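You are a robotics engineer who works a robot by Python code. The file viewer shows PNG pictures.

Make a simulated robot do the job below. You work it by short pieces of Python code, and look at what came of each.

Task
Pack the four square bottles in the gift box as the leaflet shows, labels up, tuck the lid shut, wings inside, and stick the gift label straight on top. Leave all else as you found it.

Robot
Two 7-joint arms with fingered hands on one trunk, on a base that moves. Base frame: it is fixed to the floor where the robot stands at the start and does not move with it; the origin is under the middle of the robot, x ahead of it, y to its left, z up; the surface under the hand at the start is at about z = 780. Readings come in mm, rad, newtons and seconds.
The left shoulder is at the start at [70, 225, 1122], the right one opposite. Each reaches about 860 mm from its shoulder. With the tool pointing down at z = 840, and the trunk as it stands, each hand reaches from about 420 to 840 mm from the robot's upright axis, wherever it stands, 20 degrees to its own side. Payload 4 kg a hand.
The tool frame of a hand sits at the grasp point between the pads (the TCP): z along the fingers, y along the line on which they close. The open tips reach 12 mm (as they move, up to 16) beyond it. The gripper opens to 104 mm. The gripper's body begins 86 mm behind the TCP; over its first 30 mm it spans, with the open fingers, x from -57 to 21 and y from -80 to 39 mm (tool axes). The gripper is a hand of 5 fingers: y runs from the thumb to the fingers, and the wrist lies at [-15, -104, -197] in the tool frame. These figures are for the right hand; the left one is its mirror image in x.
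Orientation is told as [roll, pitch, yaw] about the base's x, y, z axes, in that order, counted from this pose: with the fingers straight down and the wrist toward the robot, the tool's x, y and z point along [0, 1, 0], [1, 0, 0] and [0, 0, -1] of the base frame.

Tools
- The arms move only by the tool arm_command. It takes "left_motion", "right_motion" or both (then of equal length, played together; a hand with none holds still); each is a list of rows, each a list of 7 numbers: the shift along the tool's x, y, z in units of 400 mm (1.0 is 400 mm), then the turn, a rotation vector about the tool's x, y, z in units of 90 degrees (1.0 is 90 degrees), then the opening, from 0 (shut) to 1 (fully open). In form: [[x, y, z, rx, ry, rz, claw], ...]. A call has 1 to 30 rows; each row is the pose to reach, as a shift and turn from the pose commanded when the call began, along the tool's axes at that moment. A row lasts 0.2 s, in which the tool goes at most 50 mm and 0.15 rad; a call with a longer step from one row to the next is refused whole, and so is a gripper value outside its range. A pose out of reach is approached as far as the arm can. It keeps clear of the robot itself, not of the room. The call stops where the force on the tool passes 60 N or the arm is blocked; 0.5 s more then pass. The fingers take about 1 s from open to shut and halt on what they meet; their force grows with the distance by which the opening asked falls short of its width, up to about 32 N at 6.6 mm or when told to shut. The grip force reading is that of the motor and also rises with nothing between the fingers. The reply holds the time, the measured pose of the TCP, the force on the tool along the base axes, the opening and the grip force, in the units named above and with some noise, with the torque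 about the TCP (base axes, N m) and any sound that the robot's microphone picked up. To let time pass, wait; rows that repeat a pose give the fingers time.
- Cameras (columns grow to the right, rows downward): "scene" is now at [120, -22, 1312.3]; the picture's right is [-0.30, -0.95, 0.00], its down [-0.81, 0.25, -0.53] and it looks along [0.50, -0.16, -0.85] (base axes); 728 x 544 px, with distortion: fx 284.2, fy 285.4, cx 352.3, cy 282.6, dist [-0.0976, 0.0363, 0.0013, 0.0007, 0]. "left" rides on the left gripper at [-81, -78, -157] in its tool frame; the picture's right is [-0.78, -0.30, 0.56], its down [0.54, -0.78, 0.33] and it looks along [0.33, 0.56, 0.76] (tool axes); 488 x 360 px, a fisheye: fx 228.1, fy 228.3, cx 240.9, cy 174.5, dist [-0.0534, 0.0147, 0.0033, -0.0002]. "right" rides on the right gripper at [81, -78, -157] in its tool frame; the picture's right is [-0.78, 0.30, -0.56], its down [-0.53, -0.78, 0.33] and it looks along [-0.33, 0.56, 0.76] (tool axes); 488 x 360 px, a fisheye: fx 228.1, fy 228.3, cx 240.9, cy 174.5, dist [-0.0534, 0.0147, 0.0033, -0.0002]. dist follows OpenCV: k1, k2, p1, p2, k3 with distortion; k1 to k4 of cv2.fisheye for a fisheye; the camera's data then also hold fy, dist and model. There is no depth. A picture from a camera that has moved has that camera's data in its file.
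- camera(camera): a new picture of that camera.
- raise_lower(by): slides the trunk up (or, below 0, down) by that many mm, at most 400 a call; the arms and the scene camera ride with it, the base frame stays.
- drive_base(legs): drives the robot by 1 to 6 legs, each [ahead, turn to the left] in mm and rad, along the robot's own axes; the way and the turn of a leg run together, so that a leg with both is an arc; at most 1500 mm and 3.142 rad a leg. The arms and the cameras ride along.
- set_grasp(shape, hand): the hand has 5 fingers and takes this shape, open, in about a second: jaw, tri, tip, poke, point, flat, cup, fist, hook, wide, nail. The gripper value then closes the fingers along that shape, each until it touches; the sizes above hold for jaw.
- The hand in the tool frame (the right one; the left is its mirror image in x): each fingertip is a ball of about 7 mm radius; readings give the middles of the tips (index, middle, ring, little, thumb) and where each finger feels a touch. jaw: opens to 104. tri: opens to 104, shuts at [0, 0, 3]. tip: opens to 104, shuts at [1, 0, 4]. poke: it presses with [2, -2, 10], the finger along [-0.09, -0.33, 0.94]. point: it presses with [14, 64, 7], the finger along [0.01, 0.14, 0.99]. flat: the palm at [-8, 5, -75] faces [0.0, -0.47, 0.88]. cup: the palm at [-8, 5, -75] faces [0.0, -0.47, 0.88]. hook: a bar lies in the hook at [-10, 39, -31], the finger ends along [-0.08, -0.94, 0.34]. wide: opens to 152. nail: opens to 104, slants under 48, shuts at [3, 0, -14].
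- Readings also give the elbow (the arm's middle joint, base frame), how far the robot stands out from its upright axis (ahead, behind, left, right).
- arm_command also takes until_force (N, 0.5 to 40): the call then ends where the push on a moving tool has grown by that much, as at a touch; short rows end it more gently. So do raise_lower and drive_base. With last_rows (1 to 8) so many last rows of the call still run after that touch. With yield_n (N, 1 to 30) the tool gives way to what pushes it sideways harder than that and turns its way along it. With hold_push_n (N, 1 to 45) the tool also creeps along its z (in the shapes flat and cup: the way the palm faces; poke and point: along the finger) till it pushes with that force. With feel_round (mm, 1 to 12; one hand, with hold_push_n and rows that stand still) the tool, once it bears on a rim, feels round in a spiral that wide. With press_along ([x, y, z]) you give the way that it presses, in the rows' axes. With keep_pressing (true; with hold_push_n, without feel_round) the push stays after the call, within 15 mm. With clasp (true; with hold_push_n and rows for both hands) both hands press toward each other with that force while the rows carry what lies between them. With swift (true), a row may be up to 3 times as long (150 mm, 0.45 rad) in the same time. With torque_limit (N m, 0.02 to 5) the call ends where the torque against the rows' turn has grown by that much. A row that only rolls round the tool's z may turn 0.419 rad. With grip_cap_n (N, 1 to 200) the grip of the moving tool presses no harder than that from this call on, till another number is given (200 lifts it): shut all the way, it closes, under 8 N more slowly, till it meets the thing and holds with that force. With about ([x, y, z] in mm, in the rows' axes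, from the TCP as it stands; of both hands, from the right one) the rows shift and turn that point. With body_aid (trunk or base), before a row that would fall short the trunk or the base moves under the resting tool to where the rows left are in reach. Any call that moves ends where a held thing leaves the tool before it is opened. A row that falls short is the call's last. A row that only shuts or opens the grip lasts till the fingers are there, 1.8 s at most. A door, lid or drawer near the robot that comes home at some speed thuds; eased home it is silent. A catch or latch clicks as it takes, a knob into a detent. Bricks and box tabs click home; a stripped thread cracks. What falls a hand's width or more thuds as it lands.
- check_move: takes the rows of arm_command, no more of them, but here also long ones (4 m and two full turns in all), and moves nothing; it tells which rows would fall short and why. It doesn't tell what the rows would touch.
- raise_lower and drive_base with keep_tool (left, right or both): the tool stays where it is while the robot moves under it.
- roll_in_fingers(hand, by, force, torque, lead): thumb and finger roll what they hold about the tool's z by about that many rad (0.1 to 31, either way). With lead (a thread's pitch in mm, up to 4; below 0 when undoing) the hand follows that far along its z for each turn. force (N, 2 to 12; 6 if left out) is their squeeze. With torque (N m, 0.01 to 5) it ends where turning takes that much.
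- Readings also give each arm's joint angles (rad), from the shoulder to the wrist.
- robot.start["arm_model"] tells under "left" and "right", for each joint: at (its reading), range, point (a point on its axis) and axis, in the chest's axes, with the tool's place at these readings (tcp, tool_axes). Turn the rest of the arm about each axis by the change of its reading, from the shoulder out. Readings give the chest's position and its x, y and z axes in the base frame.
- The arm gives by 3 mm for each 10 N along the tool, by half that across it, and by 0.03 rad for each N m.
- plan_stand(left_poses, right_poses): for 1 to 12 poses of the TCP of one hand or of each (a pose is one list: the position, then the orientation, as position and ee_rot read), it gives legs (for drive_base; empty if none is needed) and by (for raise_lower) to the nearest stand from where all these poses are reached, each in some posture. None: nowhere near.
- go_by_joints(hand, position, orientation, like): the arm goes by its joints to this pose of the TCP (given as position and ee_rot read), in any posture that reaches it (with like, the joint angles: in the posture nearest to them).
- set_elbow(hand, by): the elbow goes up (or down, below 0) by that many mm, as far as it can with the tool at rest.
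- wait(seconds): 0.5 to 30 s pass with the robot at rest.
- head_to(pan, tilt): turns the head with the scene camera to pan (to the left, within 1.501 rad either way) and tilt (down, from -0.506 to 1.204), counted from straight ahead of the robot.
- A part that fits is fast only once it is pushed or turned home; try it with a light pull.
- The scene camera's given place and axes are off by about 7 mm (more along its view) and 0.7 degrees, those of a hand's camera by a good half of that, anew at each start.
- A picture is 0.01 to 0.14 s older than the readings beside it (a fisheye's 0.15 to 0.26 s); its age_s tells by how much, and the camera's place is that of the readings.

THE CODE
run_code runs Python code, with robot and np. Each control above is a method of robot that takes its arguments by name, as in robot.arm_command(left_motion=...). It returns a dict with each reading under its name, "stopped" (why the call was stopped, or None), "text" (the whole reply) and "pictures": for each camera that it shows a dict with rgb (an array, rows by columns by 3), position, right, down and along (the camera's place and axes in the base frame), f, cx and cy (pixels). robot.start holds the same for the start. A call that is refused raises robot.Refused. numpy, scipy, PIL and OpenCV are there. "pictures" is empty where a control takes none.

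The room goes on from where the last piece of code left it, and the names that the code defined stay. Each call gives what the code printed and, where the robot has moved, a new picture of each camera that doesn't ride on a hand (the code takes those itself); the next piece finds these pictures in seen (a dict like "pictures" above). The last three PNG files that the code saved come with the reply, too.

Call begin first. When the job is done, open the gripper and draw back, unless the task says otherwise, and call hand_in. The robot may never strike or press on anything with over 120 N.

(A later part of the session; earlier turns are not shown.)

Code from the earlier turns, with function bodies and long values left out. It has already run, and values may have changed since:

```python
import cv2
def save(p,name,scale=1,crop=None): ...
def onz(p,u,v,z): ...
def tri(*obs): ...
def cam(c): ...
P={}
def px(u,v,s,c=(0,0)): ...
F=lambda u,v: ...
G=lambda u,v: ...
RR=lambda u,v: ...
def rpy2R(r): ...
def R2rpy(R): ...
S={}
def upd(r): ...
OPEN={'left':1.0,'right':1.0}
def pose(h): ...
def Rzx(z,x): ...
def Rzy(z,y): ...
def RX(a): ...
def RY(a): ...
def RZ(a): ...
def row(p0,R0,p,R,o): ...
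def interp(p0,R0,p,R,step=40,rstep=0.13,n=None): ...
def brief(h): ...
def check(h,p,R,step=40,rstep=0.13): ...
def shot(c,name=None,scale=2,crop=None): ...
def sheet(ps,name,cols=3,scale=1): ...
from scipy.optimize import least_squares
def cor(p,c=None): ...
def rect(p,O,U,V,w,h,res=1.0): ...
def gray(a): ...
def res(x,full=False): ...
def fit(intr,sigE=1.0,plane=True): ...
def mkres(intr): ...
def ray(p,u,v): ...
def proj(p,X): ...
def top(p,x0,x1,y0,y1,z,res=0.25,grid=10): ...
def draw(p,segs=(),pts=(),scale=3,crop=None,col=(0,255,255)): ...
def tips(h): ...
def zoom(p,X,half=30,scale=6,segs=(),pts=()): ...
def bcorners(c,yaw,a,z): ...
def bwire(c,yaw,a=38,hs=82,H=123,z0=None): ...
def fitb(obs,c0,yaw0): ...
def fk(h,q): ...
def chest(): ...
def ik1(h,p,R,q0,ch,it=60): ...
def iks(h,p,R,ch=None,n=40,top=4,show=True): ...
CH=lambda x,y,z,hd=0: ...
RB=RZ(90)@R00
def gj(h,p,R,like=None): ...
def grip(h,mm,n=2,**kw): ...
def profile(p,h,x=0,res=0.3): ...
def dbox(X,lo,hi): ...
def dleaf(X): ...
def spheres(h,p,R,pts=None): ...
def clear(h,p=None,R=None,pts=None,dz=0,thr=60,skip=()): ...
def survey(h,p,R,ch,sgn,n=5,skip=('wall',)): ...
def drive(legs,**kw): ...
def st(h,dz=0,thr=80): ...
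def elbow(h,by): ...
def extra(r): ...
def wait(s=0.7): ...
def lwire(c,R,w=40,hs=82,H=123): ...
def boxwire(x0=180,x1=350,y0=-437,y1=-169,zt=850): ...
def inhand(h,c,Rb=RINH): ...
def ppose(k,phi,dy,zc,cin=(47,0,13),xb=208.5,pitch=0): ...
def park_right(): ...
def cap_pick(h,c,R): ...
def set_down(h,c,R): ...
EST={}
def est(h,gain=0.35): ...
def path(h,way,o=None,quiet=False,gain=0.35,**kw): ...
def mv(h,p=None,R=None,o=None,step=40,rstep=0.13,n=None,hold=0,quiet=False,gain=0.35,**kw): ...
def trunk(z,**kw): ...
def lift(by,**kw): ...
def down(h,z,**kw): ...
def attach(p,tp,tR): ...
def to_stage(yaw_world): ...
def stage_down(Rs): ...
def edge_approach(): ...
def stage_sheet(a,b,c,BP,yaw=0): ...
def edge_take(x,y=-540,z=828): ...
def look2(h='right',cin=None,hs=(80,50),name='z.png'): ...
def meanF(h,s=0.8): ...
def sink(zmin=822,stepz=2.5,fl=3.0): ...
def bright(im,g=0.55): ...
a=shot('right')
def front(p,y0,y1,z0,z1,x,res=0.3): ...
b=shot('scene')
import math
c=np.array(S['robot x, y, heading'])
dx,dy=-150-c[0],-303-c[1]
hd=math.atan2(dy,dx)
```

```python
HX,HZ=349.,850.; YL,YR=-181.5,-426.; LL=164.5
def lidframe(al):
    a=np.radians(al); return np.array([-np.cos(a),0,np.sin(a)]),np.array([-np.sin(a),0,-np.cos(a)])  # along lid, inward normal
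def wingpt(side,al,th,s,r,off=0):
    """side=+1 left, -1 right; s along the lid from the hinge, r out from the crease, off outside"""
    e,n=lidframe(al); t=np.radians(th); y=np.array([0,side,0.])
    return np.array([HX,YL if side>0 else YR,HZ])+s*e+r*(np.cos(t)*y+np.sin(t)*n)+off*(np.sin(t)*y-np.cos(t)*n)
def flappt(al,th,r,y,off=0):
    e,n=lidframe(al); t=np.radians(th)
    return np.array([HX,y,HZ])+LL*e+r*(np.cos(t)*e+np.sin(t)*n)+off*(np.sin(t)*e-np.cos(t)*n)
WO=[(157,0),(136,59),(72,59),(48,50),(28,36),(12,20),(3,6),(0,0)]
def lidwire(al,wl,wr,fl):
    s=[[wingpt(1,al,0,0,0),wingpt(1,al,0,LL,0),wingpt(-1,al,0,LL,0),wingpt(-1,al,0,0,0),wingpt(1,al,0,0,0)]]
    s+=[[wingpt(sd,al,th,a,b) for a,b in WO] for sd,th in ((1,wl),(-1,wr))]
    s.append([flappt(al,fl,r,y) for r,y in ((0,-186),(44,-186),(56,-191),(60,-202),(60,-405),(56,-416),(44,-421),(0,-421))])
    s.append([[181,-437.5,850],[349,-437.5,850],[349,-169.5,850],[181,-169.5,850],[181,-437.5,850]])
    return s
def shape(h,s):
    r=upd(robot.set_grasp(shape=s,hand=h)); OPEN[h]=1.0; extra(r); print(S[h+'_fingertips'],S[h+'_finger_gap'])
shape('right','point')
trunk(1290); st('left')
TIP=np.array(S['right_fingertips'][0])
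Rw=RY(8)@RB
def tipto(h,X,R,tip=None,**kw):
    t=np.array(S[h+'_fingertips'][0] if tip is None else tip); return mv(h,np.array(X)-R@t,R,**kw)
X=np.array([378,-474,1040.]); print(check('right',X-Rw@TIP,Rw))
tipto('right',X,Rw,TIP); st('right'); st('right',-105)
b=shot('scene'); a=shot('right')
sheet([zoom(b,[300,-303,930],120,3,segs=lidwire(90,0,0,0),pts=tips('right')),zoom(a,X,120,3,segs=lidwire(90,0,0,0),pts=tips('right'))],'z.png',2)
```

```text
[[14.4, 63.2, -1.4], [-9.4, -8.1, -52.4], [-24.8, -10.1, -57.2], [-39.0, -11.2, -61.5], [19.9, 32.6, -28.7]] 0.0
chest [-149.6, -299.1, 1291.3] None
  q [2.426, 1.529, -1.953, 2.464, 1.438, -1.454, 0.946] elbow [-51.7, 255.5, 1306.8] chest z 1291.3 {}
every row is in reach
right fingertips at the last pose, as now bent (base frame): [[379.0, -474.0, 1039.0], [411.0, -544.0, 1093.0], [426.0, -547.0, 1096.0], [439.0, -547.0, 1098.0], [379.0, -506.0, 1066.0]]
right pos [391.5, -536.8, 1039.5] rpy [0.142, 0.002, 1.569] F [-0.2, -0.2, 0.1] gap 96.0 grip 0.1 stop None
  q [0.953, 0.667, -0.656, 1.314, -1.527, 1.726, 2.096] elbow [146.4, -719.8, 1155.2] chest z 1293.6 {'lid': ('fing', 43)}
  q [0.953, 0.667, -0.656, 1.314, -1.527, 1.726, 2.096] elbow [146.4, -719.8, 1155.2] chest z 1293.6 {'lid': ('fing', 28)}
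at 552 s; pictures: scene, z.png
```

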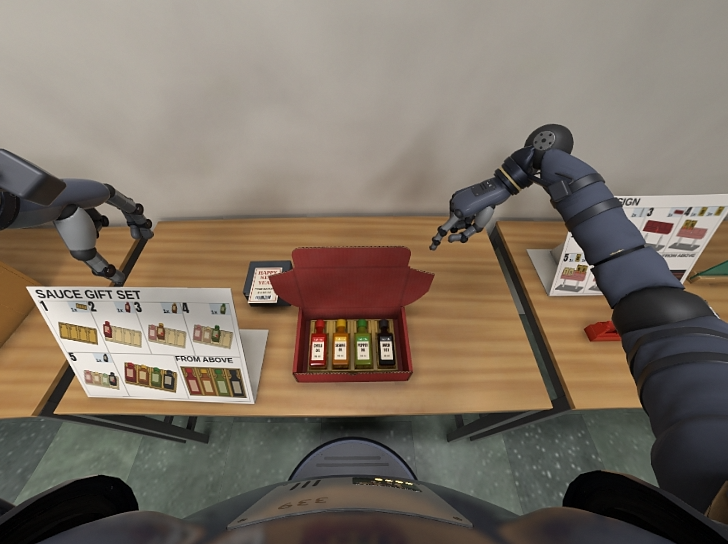

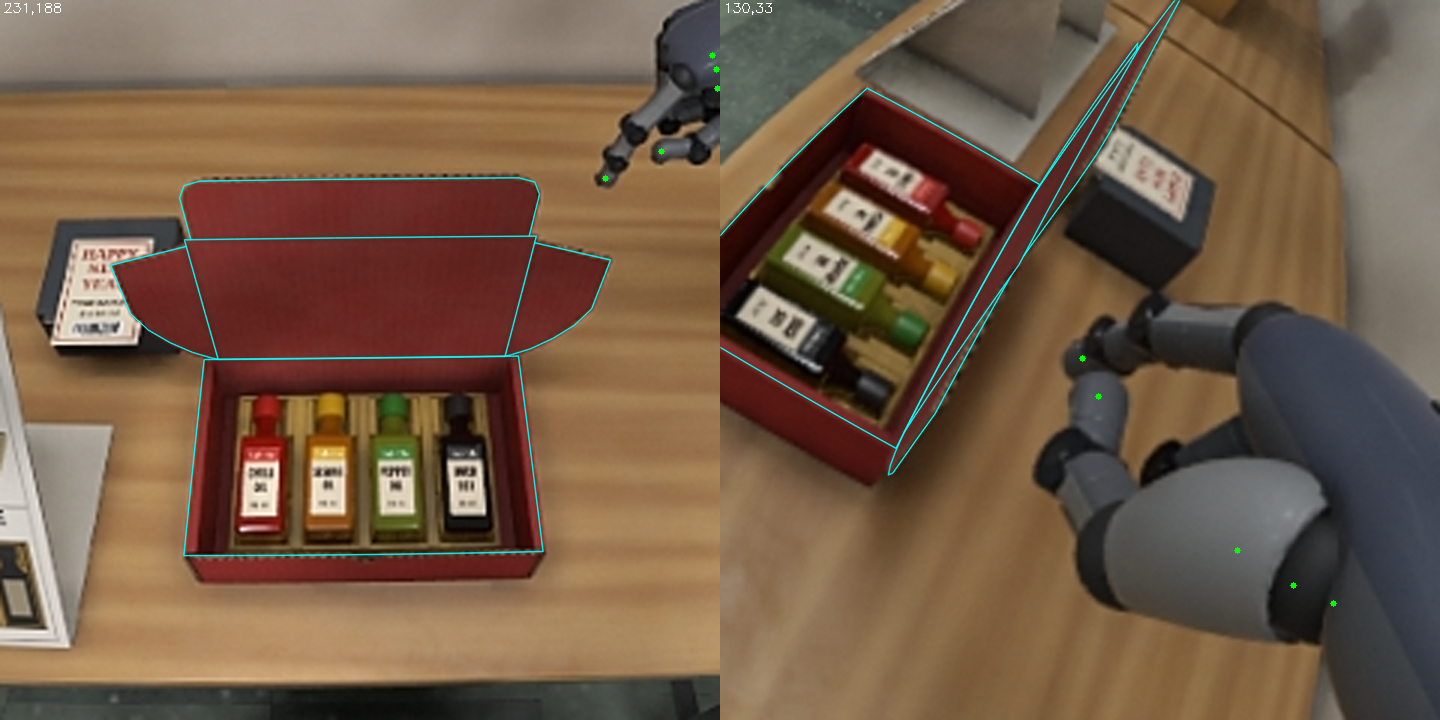

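```python
lift(-108); print(tips('right')[0])
def wingpath(side,al,ths,s=82,r=48,off=9): return [wingpt(side,al,t,s,r,off) for t in ths]
def lidlook(al,wl,wr,fl,h='right',name='z.png',c=(290,-303,920)):
    b=shot('scene'); ims=[zoom(b,c,110,4,segs=lidwire(al,wl,wr,fl),pts=np.vstack([tips('right'),tips('left')]))]
    a=None
    if h:
        a=shot(h); ims.append(zoom(a,tips(h)[0],110,4,segs=lidwire(al,wl,wr,fl),pts=tips(h)[:1]))
    sheet(ims,name,len(ims)); return a,b
f0=meanF('right',1.5); print('f0',f0)
for th in (-5,5,15,30,45):
    tipto('right',wingpt(-1,90,th,82,48,9),Rw,TIP,step=5,quiet=True,until_force=6); f=meanF('right',1.0); print(th,tips('right')[0],f-f0,S['stopped'],S.get('right_touch'))
a,b=lidlook(90,0,45,0)
```

```text
chest [-150.4, -298.9, 1182.3] None
[ 377.535 -473.172  933.8  ]
f0 [ 0.04 -0.08 -0.1 ]
-5 [ 363.535 -472.972  933.6  ] [-0.37  0.19  0.22] None [[9.6, 35.8, 5.5], None, None, None, None]
5 [ 353.769 -473.657  932.309] [0.57 0.32 0.22] None [[19.6, 63.2, 0.8], None, None, None, None]
15 [ 345.823 -475.054  933.076] [1.05 0.68 0.18] None [[18.7, 65.3, 3.1], None, None, None, None]
30 [ 333.125 -471.832  931.686] [ 2.21 -1.18 -0.28] None [[19.3, 67.8, 5.5], None, None, None, None]
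45 [ 321.07  -467.286  931.741] [ 2.25 -1.35  0.52] None [[19.3, 69.1, 4.4], None, None, None, None]
at 565 s; pictures: scene, z.png
```

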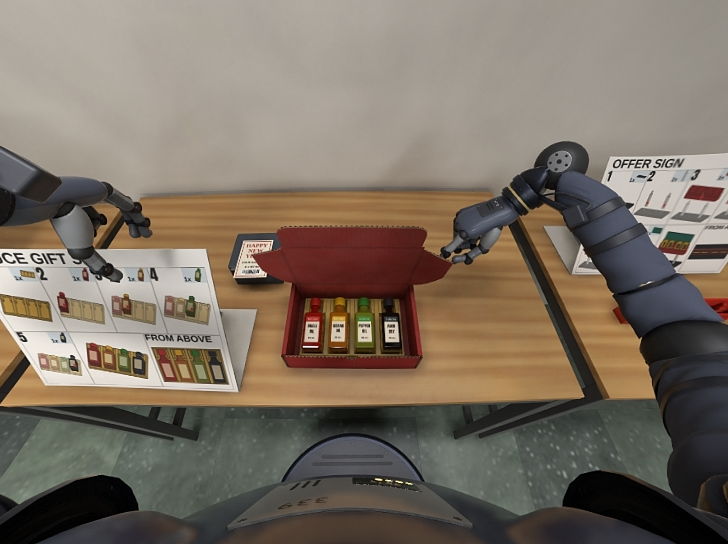

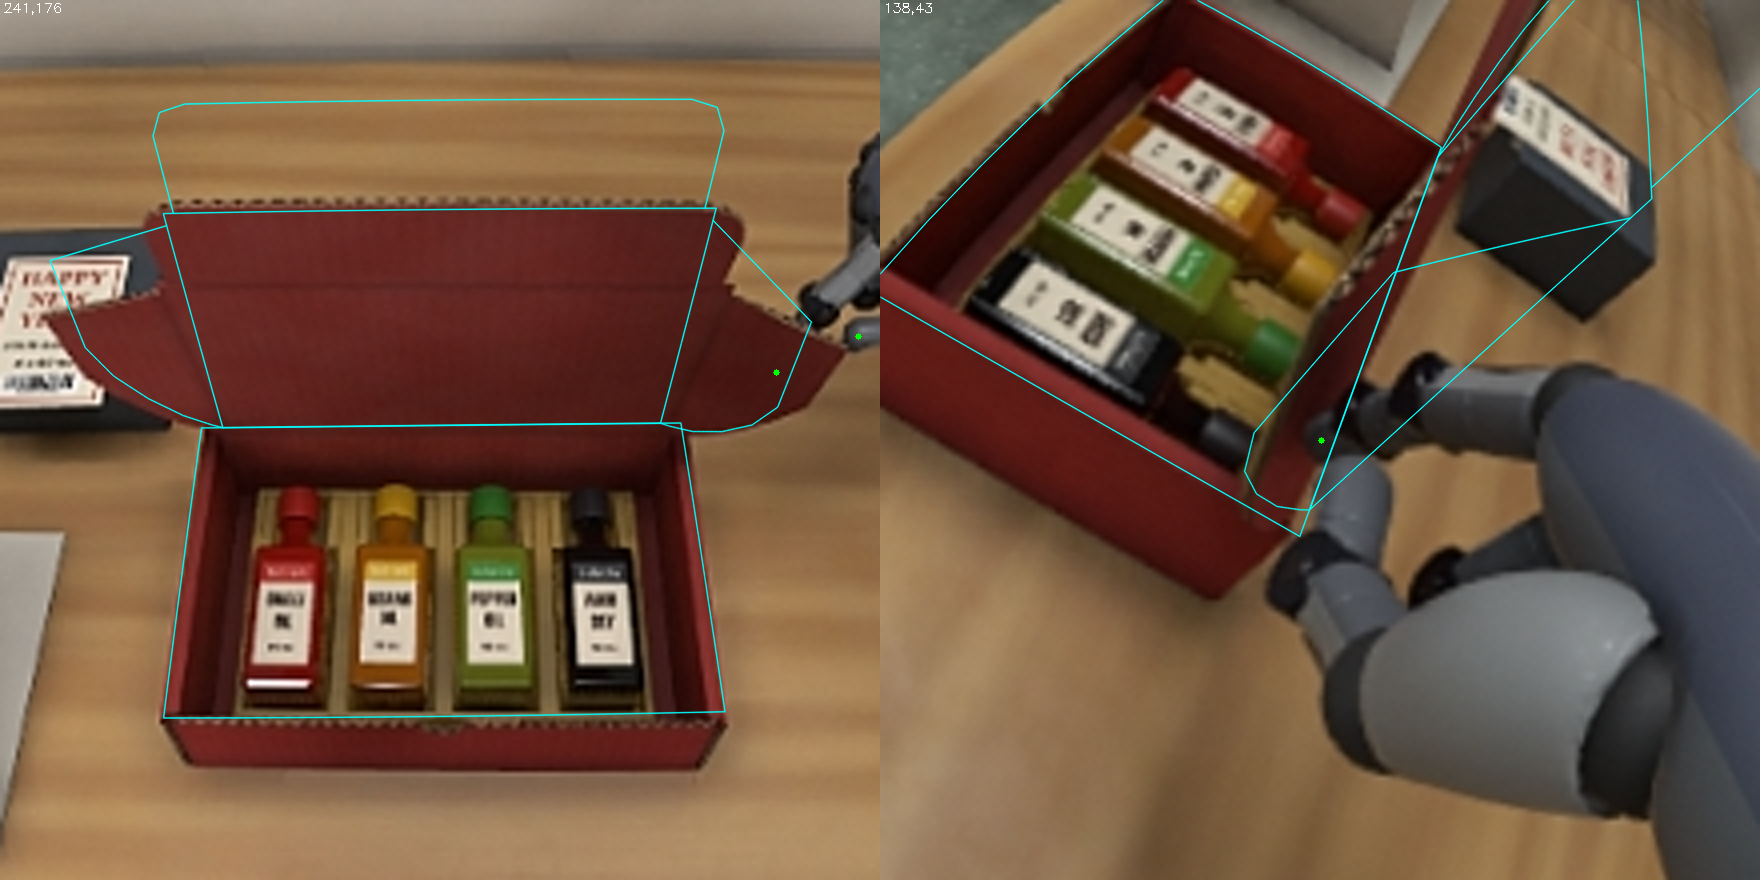

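```python
def fitlid(p,org,sc,cl=None,cr=None,tl=None,tr=None,fm=None,x0=(80,20,20,10)):
    def res(x):
        al,wl,wr,fl=x; o=[]
        for uv,X in ((cl,wingpt(1,al,0,LL,0)),(cr,wingpt(-1,al,0,LL,0)),(tl,wingpt(1,al,wl,136,59)),(tr,wingpt(-1,al,wr,136,59))):
            if uv: o+=list(proj(p,X)[0]-px(*uv,sc,org))
        if fm: o.append(proj(p,flappt(al,fl,60,-303))[0][1]-px(*fm,sc,org)[1])
        return np.array(o+list((np.array(x)-x0)*0.002))
    s=least_squares(res,x0); print('lid,wl,wr,flap',s.x,'res',np.abs(s.fun).max()); return s.x
fitlid(b,(241,176),4,cl=(158,287),cr=(735,284),tl=(47,318),tr=(846,348),fm=(445,205))
for th in (30,15,0,-15):
    tipto('right',wingpt(-1,90,th,82,48,9),Rw,TIP,step=5,quiet=True); f=meanF('right',1.0); print(th,tips('right')[0],f-f0,'right_touch' in S['text'])
a,b=lidlook(90,0,0,0)
```

```text
lid,wl,wr,flap [75.833 -2.15  16.742 -1.879] res 2.112261597416108
30 [ 333.313 -470.601  933.221] [0.71 0.28 0.34] True
15 [ 343.421 -475.324  931.613] [0.22 0.05 0.07] False
0 [ 356.721 -474.524  932.013] [-0.25  0.13  0.06] False
-15 [ 369.821 -470.424  932.813] [-0.12  0.2   0.41] False
at 573 s; pictures: scene, z.png
```

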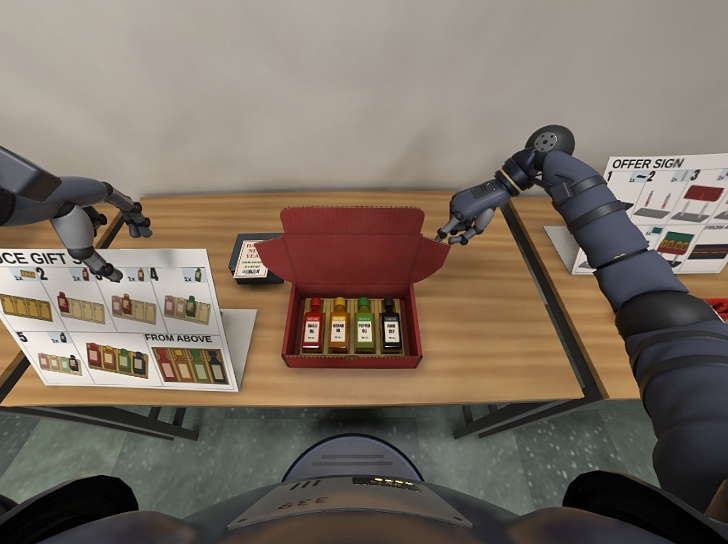

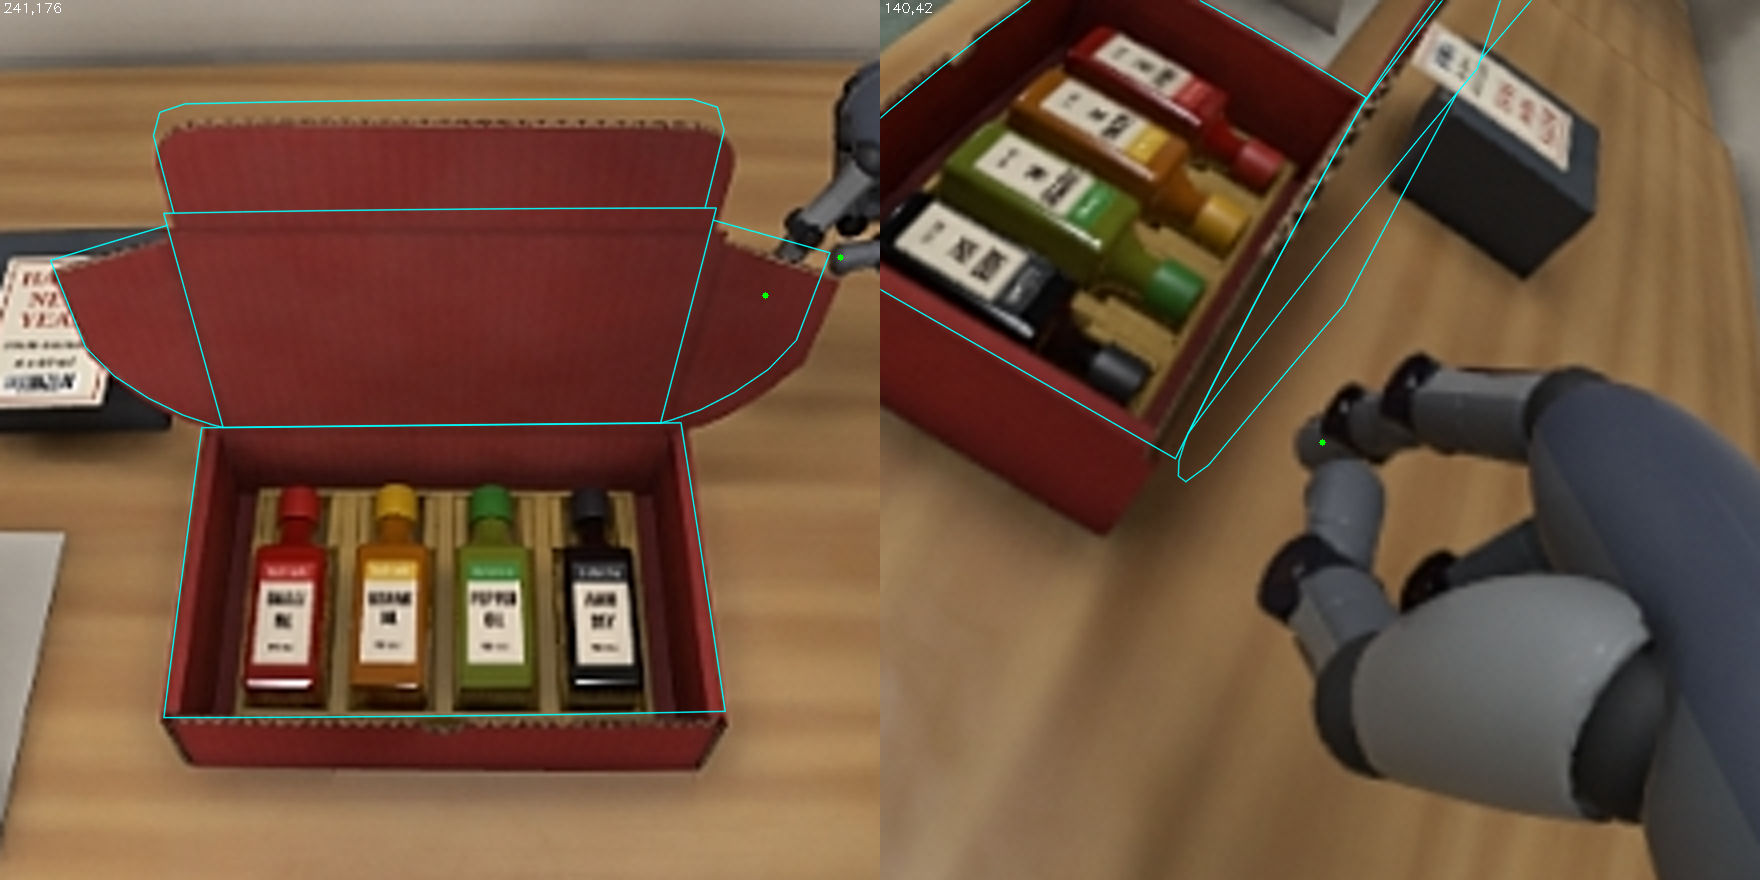

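```python
tipto('right',wingpt(-1,85,-8,68,51,9),Rw,TIP,step=5,quiet=True)
for al,th,r in ((82,15,51),(80,30,51),(80,45,49),(80,60,46),(81,75,44)):
    Rw2=RZ(-th*0.25)@RY(8*(1-th/90))@RB
    tipto('right',wingpt(-1,al,th,68,r,9),Rw2,TIP,step=5,quiet=True,until_force=6); f=meanF('right',0.7); print(th,tips('right')[0],f-f0,S['stopped'],S.get('right_touch'))
a,b=lidlook(81,0,75,0)
```

```text
15 [ 334.687 -477.457  915.538] [ 1.3   0.16 -0.01] None [[19.4, 65.3, 3.4], None, None, None, None]
30 [ 320.735 -475.703  912.347] [ 2.45 -1.23  1.01] None [[19.2, 68.0, 6.6], None, None, None, None]
45 [ 309.687 -464.854  913.214] [ 1.21 -0.5   0.4 ] None [[19.8, 66.9, 1.9], None, None, None, None]
60 [ 302.573 -458.734  911.573] [ 2.17 -2.47  0.71] None [[19.7, 68.4, 5.3], None, None, None, None]
75 [ 299.195 -445.607  913.137] [ 1.78 -1.57  0.76] None [[18.9, 64.5, 1.4], None, None, None, None]
at 584 s; pictures: scene, z.png
```

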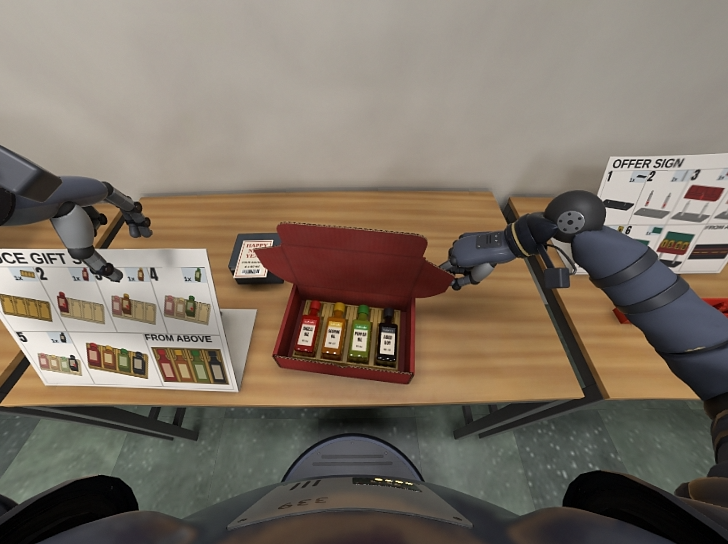

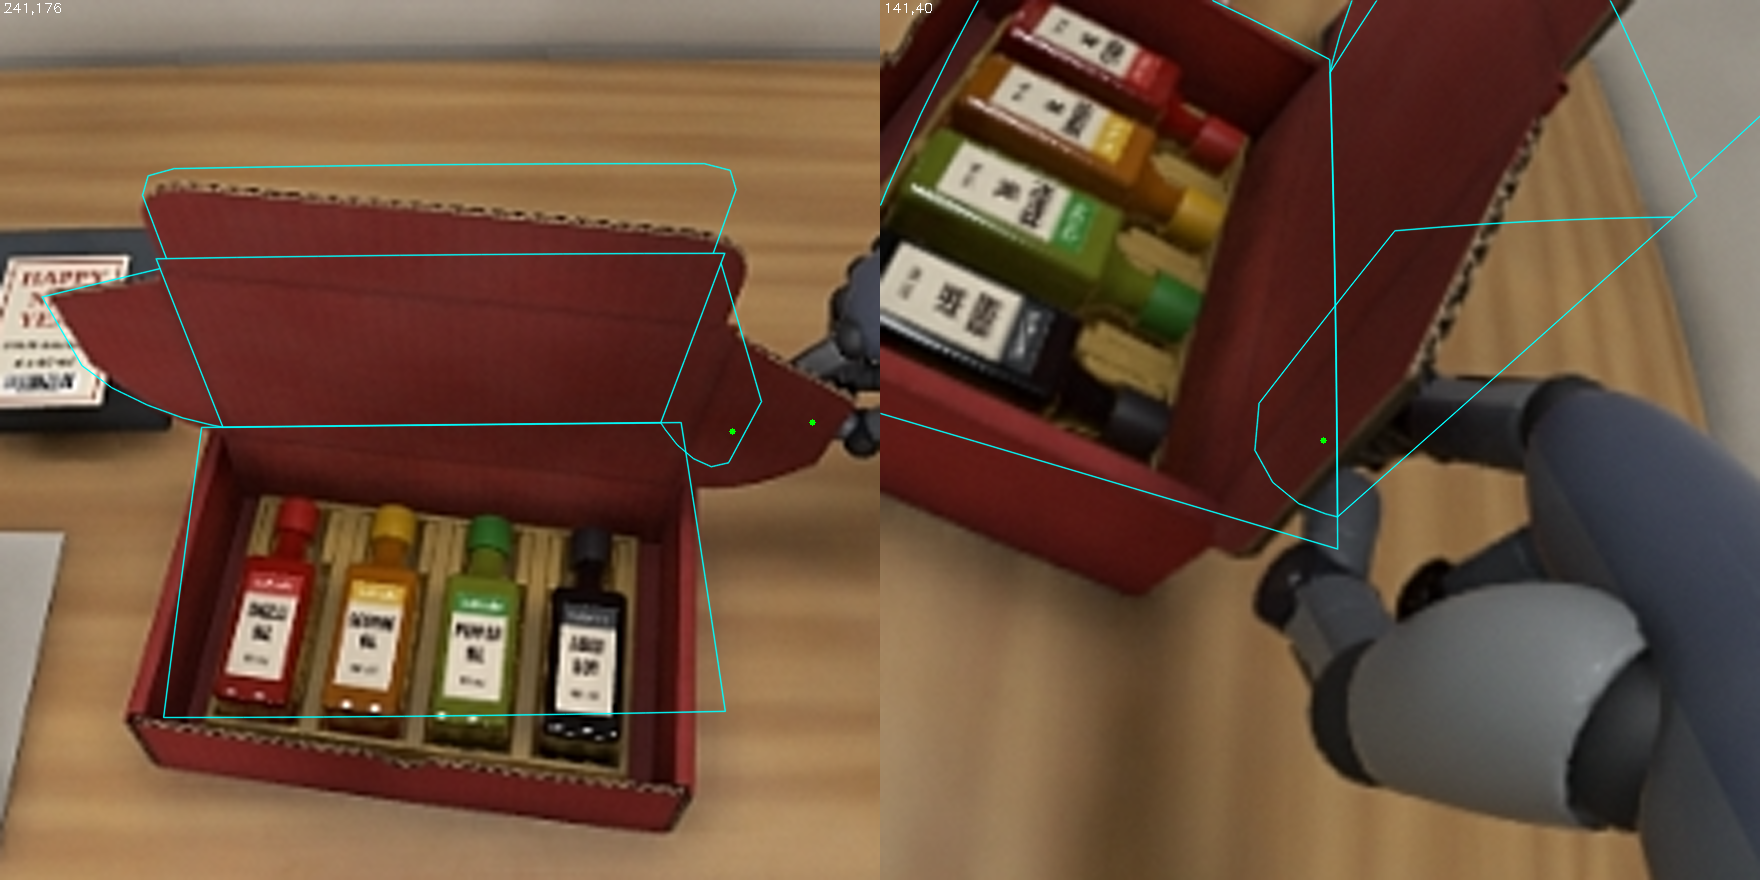

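```python
BX=np.array([0.,0.,0.])   # dx, dy, yaw(deg) about the box centre
BC=np.array([265,-303.5,0.])
def bt(X,B=None):
    B=BX if B is None else B
    return (np.array(X,float)-BC)@RZ(B[2]).T+BC+[B[0],B[1],0]
def bR(B=None): return RZ((BX if B is None else B)[2])
def lidlook(al,wl,wr,fl,h='right',name='z.png',c=(290,-303,920),half=110):
    W=[bt(s) for s in lidwire(al,wl,wr,fl)]
    b=shot('scene'); ims=[zoom(b,bt(c),half,880//(2*half),segs=W,pts=np.vstack([tips('right'),tips('left')]))]
    a=None
    if h:
        a=shot(h); ims.append(zoom(a,tips(h)[0],half,880//(2*half),segs=W,pts=tips(h)[:1]))
    sheet(ims,name,len(ims)); return a,b
def fitall(p,org,sc,x0=(80,20,20,0),**pk):
    """picks: FL,FR,BL,BR top outer corners; cl,cr lid corners; tl,tr wing tips; fl,fr flap top ends"""
    def P3(x):
        al,wl,wr,fl=x[3:]
        return dict(FL=[181,-169.5,850],FR=[181,-437.5,850],BL=[349,-169.5,850],BR=[349,-437.5,850],bFL=[181,-169.5,780],bFR=[181,-437.5,780],cl=wingpt(1,al,0,LL,0),cr=wingpt(-1,al,0,LL,0),tl=wingpt(1,al,wl,136,59),tr=wingpt(-1,al,wr,136,59),fm=flappt(al,fl,60,-303.5))
    def res(x):
        Q=P3(x); o=[]
        for k,uv in pk.items():
            d=proj(p,bt(Q[k],x[:3]))[0]-px(*uv,sc,org); o+=list(d if k!='fm' else d[1:])
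        return np.array(o+list((x-X00)*0.002))
    X00=np.array(list(BX)+list(x0)); s=least_squares(res,X00); print('box',s.x[:3],'lid,wl,wr,flap',s.x[3:],'res',np.abs(s.fun).max().round(2)); return s.x
fitall(b,(241,176),4,FL=(125,716),FR=(693,788),cl=(160,272),cr=(733,326),tl=(47,296),tr=(852,402),bFL=(155,766),bFR=(672,832))
X=tips('right')[0]; p,R=est('right'); mv('right',p+[25,-25,0],R,step=6); mv('right',p+[35,-50,0],R,step=10)
a,b=lidlook(85,0,20,0)
```

```text
box [-19.344   7.701  -7.804] lid,wl,wr,flap [79.763  0.903 14.734  0.   ] res 1.1
right pos [316.0, -535.6, 910.3] rpy [0.025, -0.004, 1.244] F [0.2, -0.3, 0.1] gap 0.2 grip 0.1 stop None
right pos [327.3, -559.4, 911.2] rpy [0.022, 0.004, 1.243] F [0.4, -0.4, -0.2] gap 0.2 grip 0.1 stop None
at 587 s; pictures: scene, z.png
```

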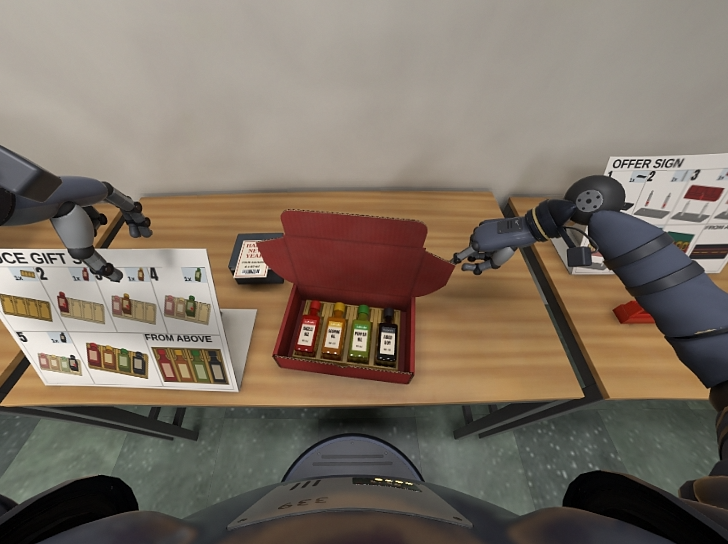

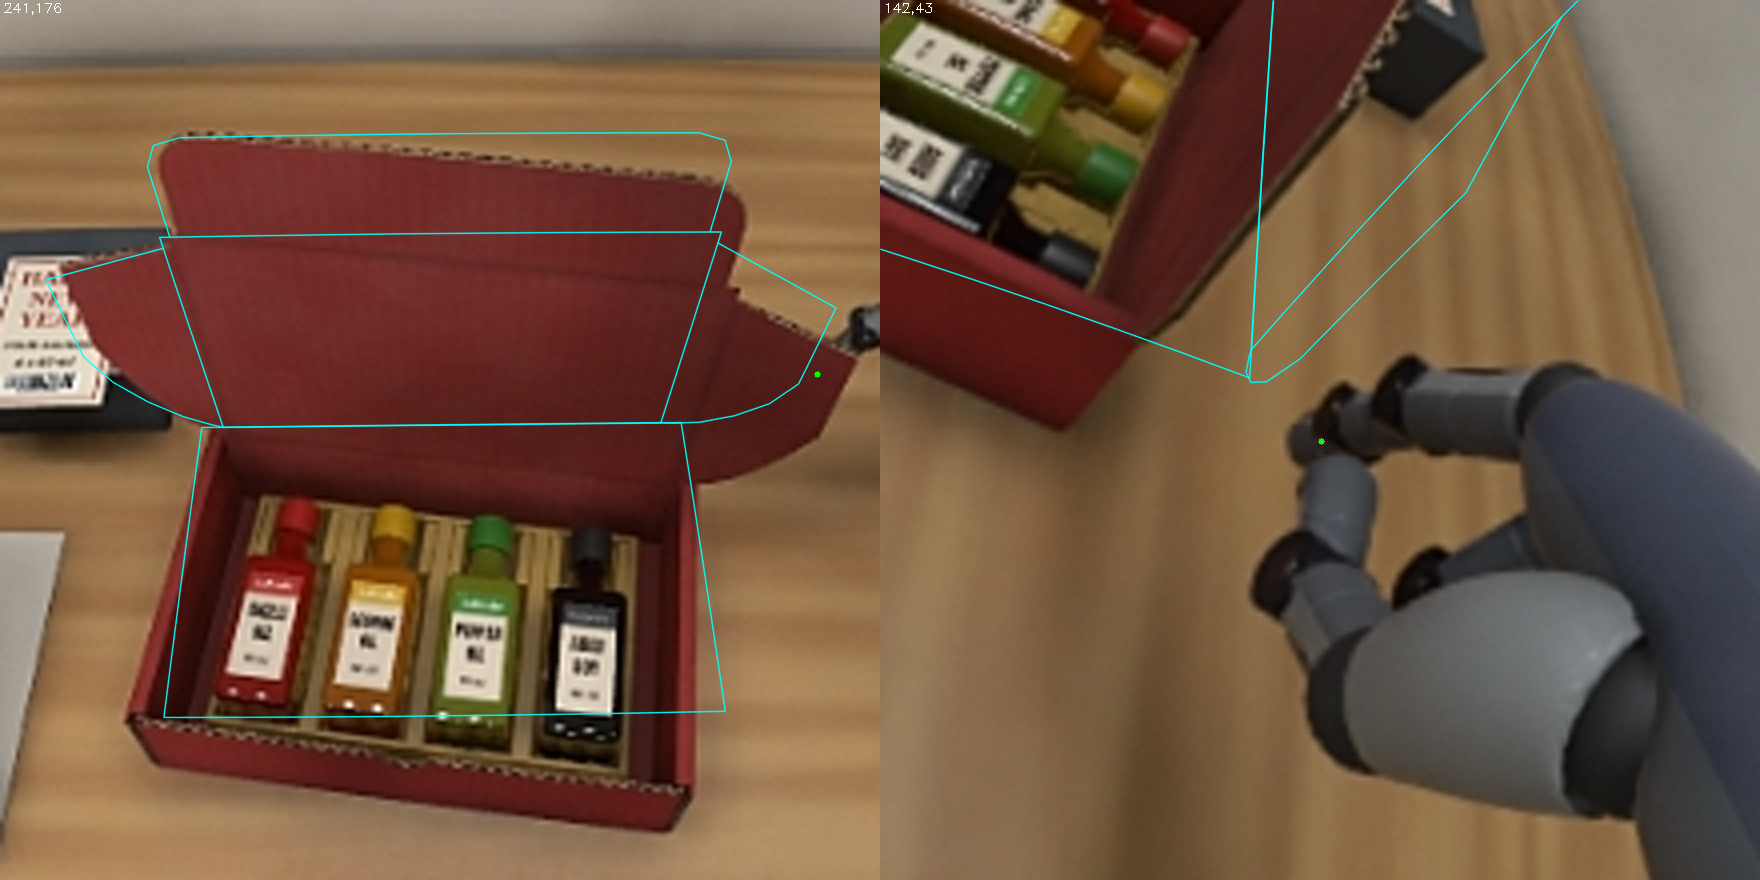

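```python
x=fitall(b,(241,176),4,FL=(125,716),FR=(693,788),cl=(168,236),cr=(741,290),tl=(61,264),tr=(858,352),bFL=(155,766),bFR=(672,832),fm=(460,160)); BX=x[:3].copy()
print(bt([181,-437.5,850]),bt([181,-169.5,850]))
Rq=RZ(-20)@RB
tipto('right',[260,-530,930],Rq,TIP,step=20)
X0_=bt([181-22,-422,830]); print(X0_,check('right',X0_+[0,0,70]-Rq@TIP,Rq).split('\n')[0])
tipto('right',X0_+[0,0,70],Rq,TIP,step=20); st('right')
tipto('right',X0_,Rq,TIP,step=10,until_force=5)
tipto('right',[160,-420,830],Rq,TIP,step=4,until_force=9)
a,b=lidlook(85,0,5,0)
```

```text
box [-19.577   7.105  -8.011] lid,wl,wr,flap [86.145 -1.597  4.11  -0.07 ] res 0.94
[ 143.567 -417.381  850.   ] [ 180.917 -151.996  850.   ]
right pos [249.9, -594.6, 929.6] rpy [-0.002, -0.003, 1.227] F [-1.2, 0.8, -0.6] gap 0.2 grip 0.1 stop None
[ 123.942 -398.966  830.   ] right hand would fall short: row 4, 5 (row 4: joint 4 at its end (1 is at the shoulder); short by 11.0 mm and 0.0 rad; the last pose is in reach with the trunk moved by 100.0 mm; with body_aid the robot looks for a place from which the rows are in reach)
  >> right hand out of reach, approached as far as the arm can: row 8 (row 8: joint 4 at its end (1 is at the shoulder); short by 11.0 mm and 0.0 rad)
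right pos [151.1, -496.6, 906.8] rpy [-0.002, -0.001, 1.225] F [0.4, 0.2, -1.0] gap 0.2 grip 0.0 stop None
  q [0.002, 1.337, -0.283, 2.51, -1.745, 0.977, 2.824] elbow [-62.8, -843.8, 1099.9] chest z 1184.9 {'box': ('fing', 51)}
  >> right hand out of reach, approached as far as the arm can: row 3 (row 3: joint 4 at its end (1 is at the shoulder); short by 10.0 mm and 0.0 rad)
right pos [144.6, -490.5, 889.6] rpy [0.005, 0.002, 1.224] F [0.4, 0.5, -0.2] gap 0.2 grip 0.0 stop None
  >> right_touch: [[19.0, 68.0, 4.7], -, -, -, -]
  >> stopped in row 12 (right hand): the force on the tool changed by as much as was asked; the commanded pose now lies on the row's line, as far along as the tool got
right pos [149.0, -486.5, 855.6] rpy [0.007, -0.006, 1.23] F [-0.1, -0.6, 0.9] gap 0.2 grip 0.0 stop stopped in row 12 (right hand): the force on the tool changed by as much as was asked; the commanded pose now lies on the row's line, as far along as the tool got
at 594 s; pictures: scene, z.png
```

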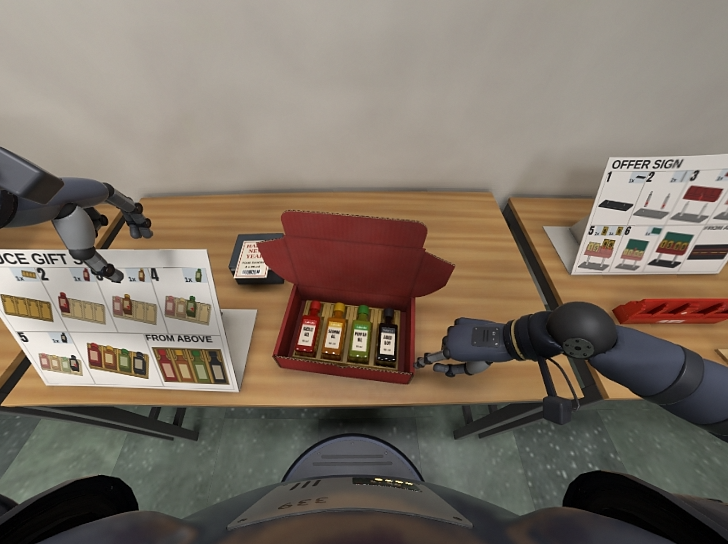

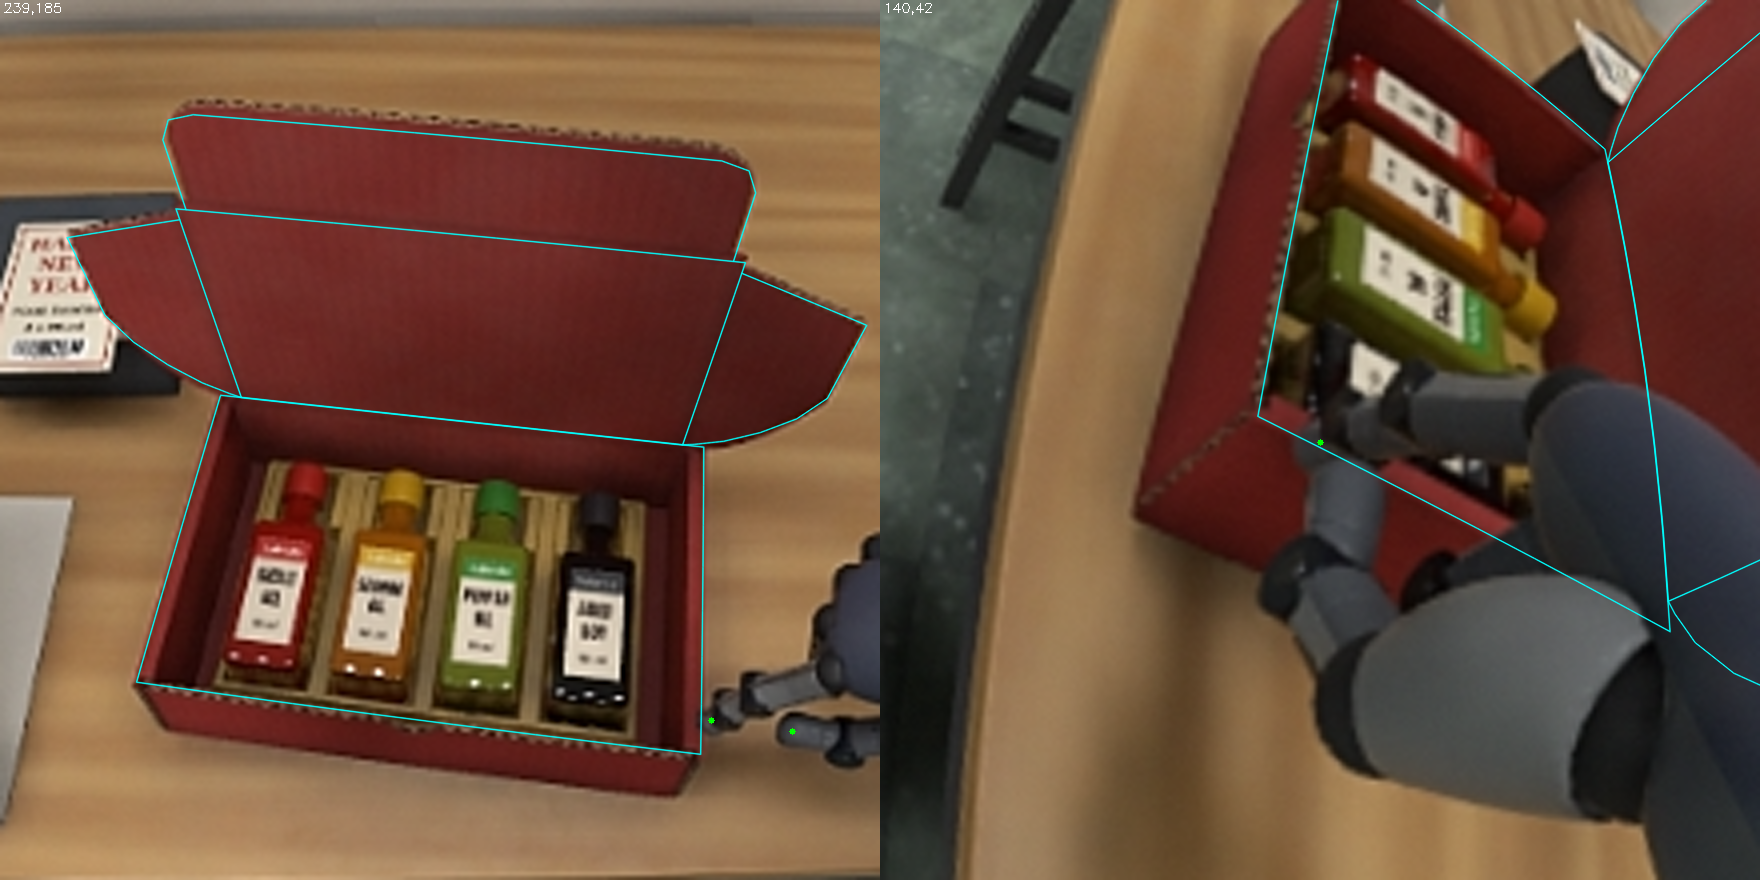

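```python
class Short(Exception): pass
_path=path
def path(h,way,o=None,quiet=False,gain=0.35,**kw):
    way=list(way); p0,R0=est(h,gain)
    if len(way)<=30: t=robot.check_move(**{h+'_motion':[row(p0,R0,a,b,OPEN[h]) for a,b in way]})['text']
    else: t=robot.check_move(**{h+'_motion':[row(p0,R0,a,b,OPEN[h]) for a,b in [way[int(i)] for i in np.linspace(0,len(way)-1,30)]]})['text']
    if not t.startswith('every'): raise Short(t.split('\n')[0])
    r=_path(h,way,o,quiet,gain,**kw)
    if 'out of reach' in r['text']: EST.pop(h,None); extra(r); raise Short('fell short')
    return r
lift(70); EST.clear()
drive([[-90,0]]); st('right'); st('left'); print(tips('right')[0])
tipto('right',X0_+[0,0,80],Rq,TIP,step=20); st('right')
print(check('right',X0_-Rq@TIP,Rq).split('\n')[0])
```

```text
chest [-149.6, -299.6, 1254.3] None
base [-240.2, -298.5, -0.003] [-239.0, -298.6, 1252.2] None
  q [-0.045, 1.208, -0.394, 2.445, -1.913, 0.974, 2.78] elbow [-160.7, -831.6, 1130.3] chest z 1252.2 {}
  q [2.32, 1.532, -1.847, 2.464, 1.435, -1.459, 0.942] elbow [-141.4, 254.8, 1270.6] chest z 1252.2 {}
[  67.262 -423.111  925.171]
right pos [113.2, -462.8, 911.0] rpy [0.001, -0.004, 1.22] F [0.4, 0.1, -0.4] gap 0.2 grip 0.1 stop None
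  q [0.188, 0.962, -0.52, 2.278, -1.97, 1.148, 2.754] elbow [-121.6, -789.4, 1064.9] chest z 1253.1 {'box': ('fing', 68)}
every row is in reach
at 599 s; pictures: scene
```

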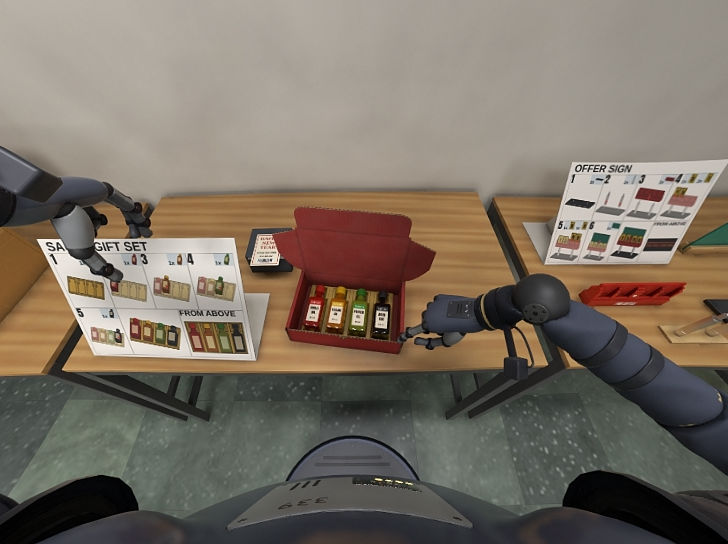

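```python
tipto('right',X0_,Rq,TIP,step=10,until_force=5)
tipto('right',[155,-412,830],Rq,TIP,step=3,until_force=10); print(meanF('right'))
tipto('right',[170,-421,830],Rq,TIP,step=3,until_force=10)
tipto('right',[150,-421,835],Rq,TIP,step=6)
BX=np.array([0,0,0.])
a,b=lidlook(86,0,4,0)
```

```text
right pos [115.3, -464.1, 828.7] rpy [-0.002, 0.005, 1.218] F [0.1, -0.4, 0.3] gap 0.2 grip 0.0 stop None
  >> right_touch: [[5.5, 61.0, -16.9], -, -, -, -]
right pos [144.4, -476.6, 831.1] rpy [0.0, -0.005, 1.225] F [-1.2, -0.1, 0.2] gap 96.2 grip 0.1 stop None
[-1.19  0.   -0.29]
  >> right_touch: [[6.8, 63.2, -18.5], -, -, -, -]
right pos [162.0, -485.0, 830.9] rpy [0.0, -0.003, 1.227] F [-1.2, 0.6, 0.0] gap 96.0 grip 0.0 stop None
right pos [142.1, -484.6, 835.5] rpy [-0.001, -0.003, 1.222] F [-0.3, 0.2, 0.7] gap 96.0 grip 0.0 stop None
at 609 s; pictures: scene, z.png
```

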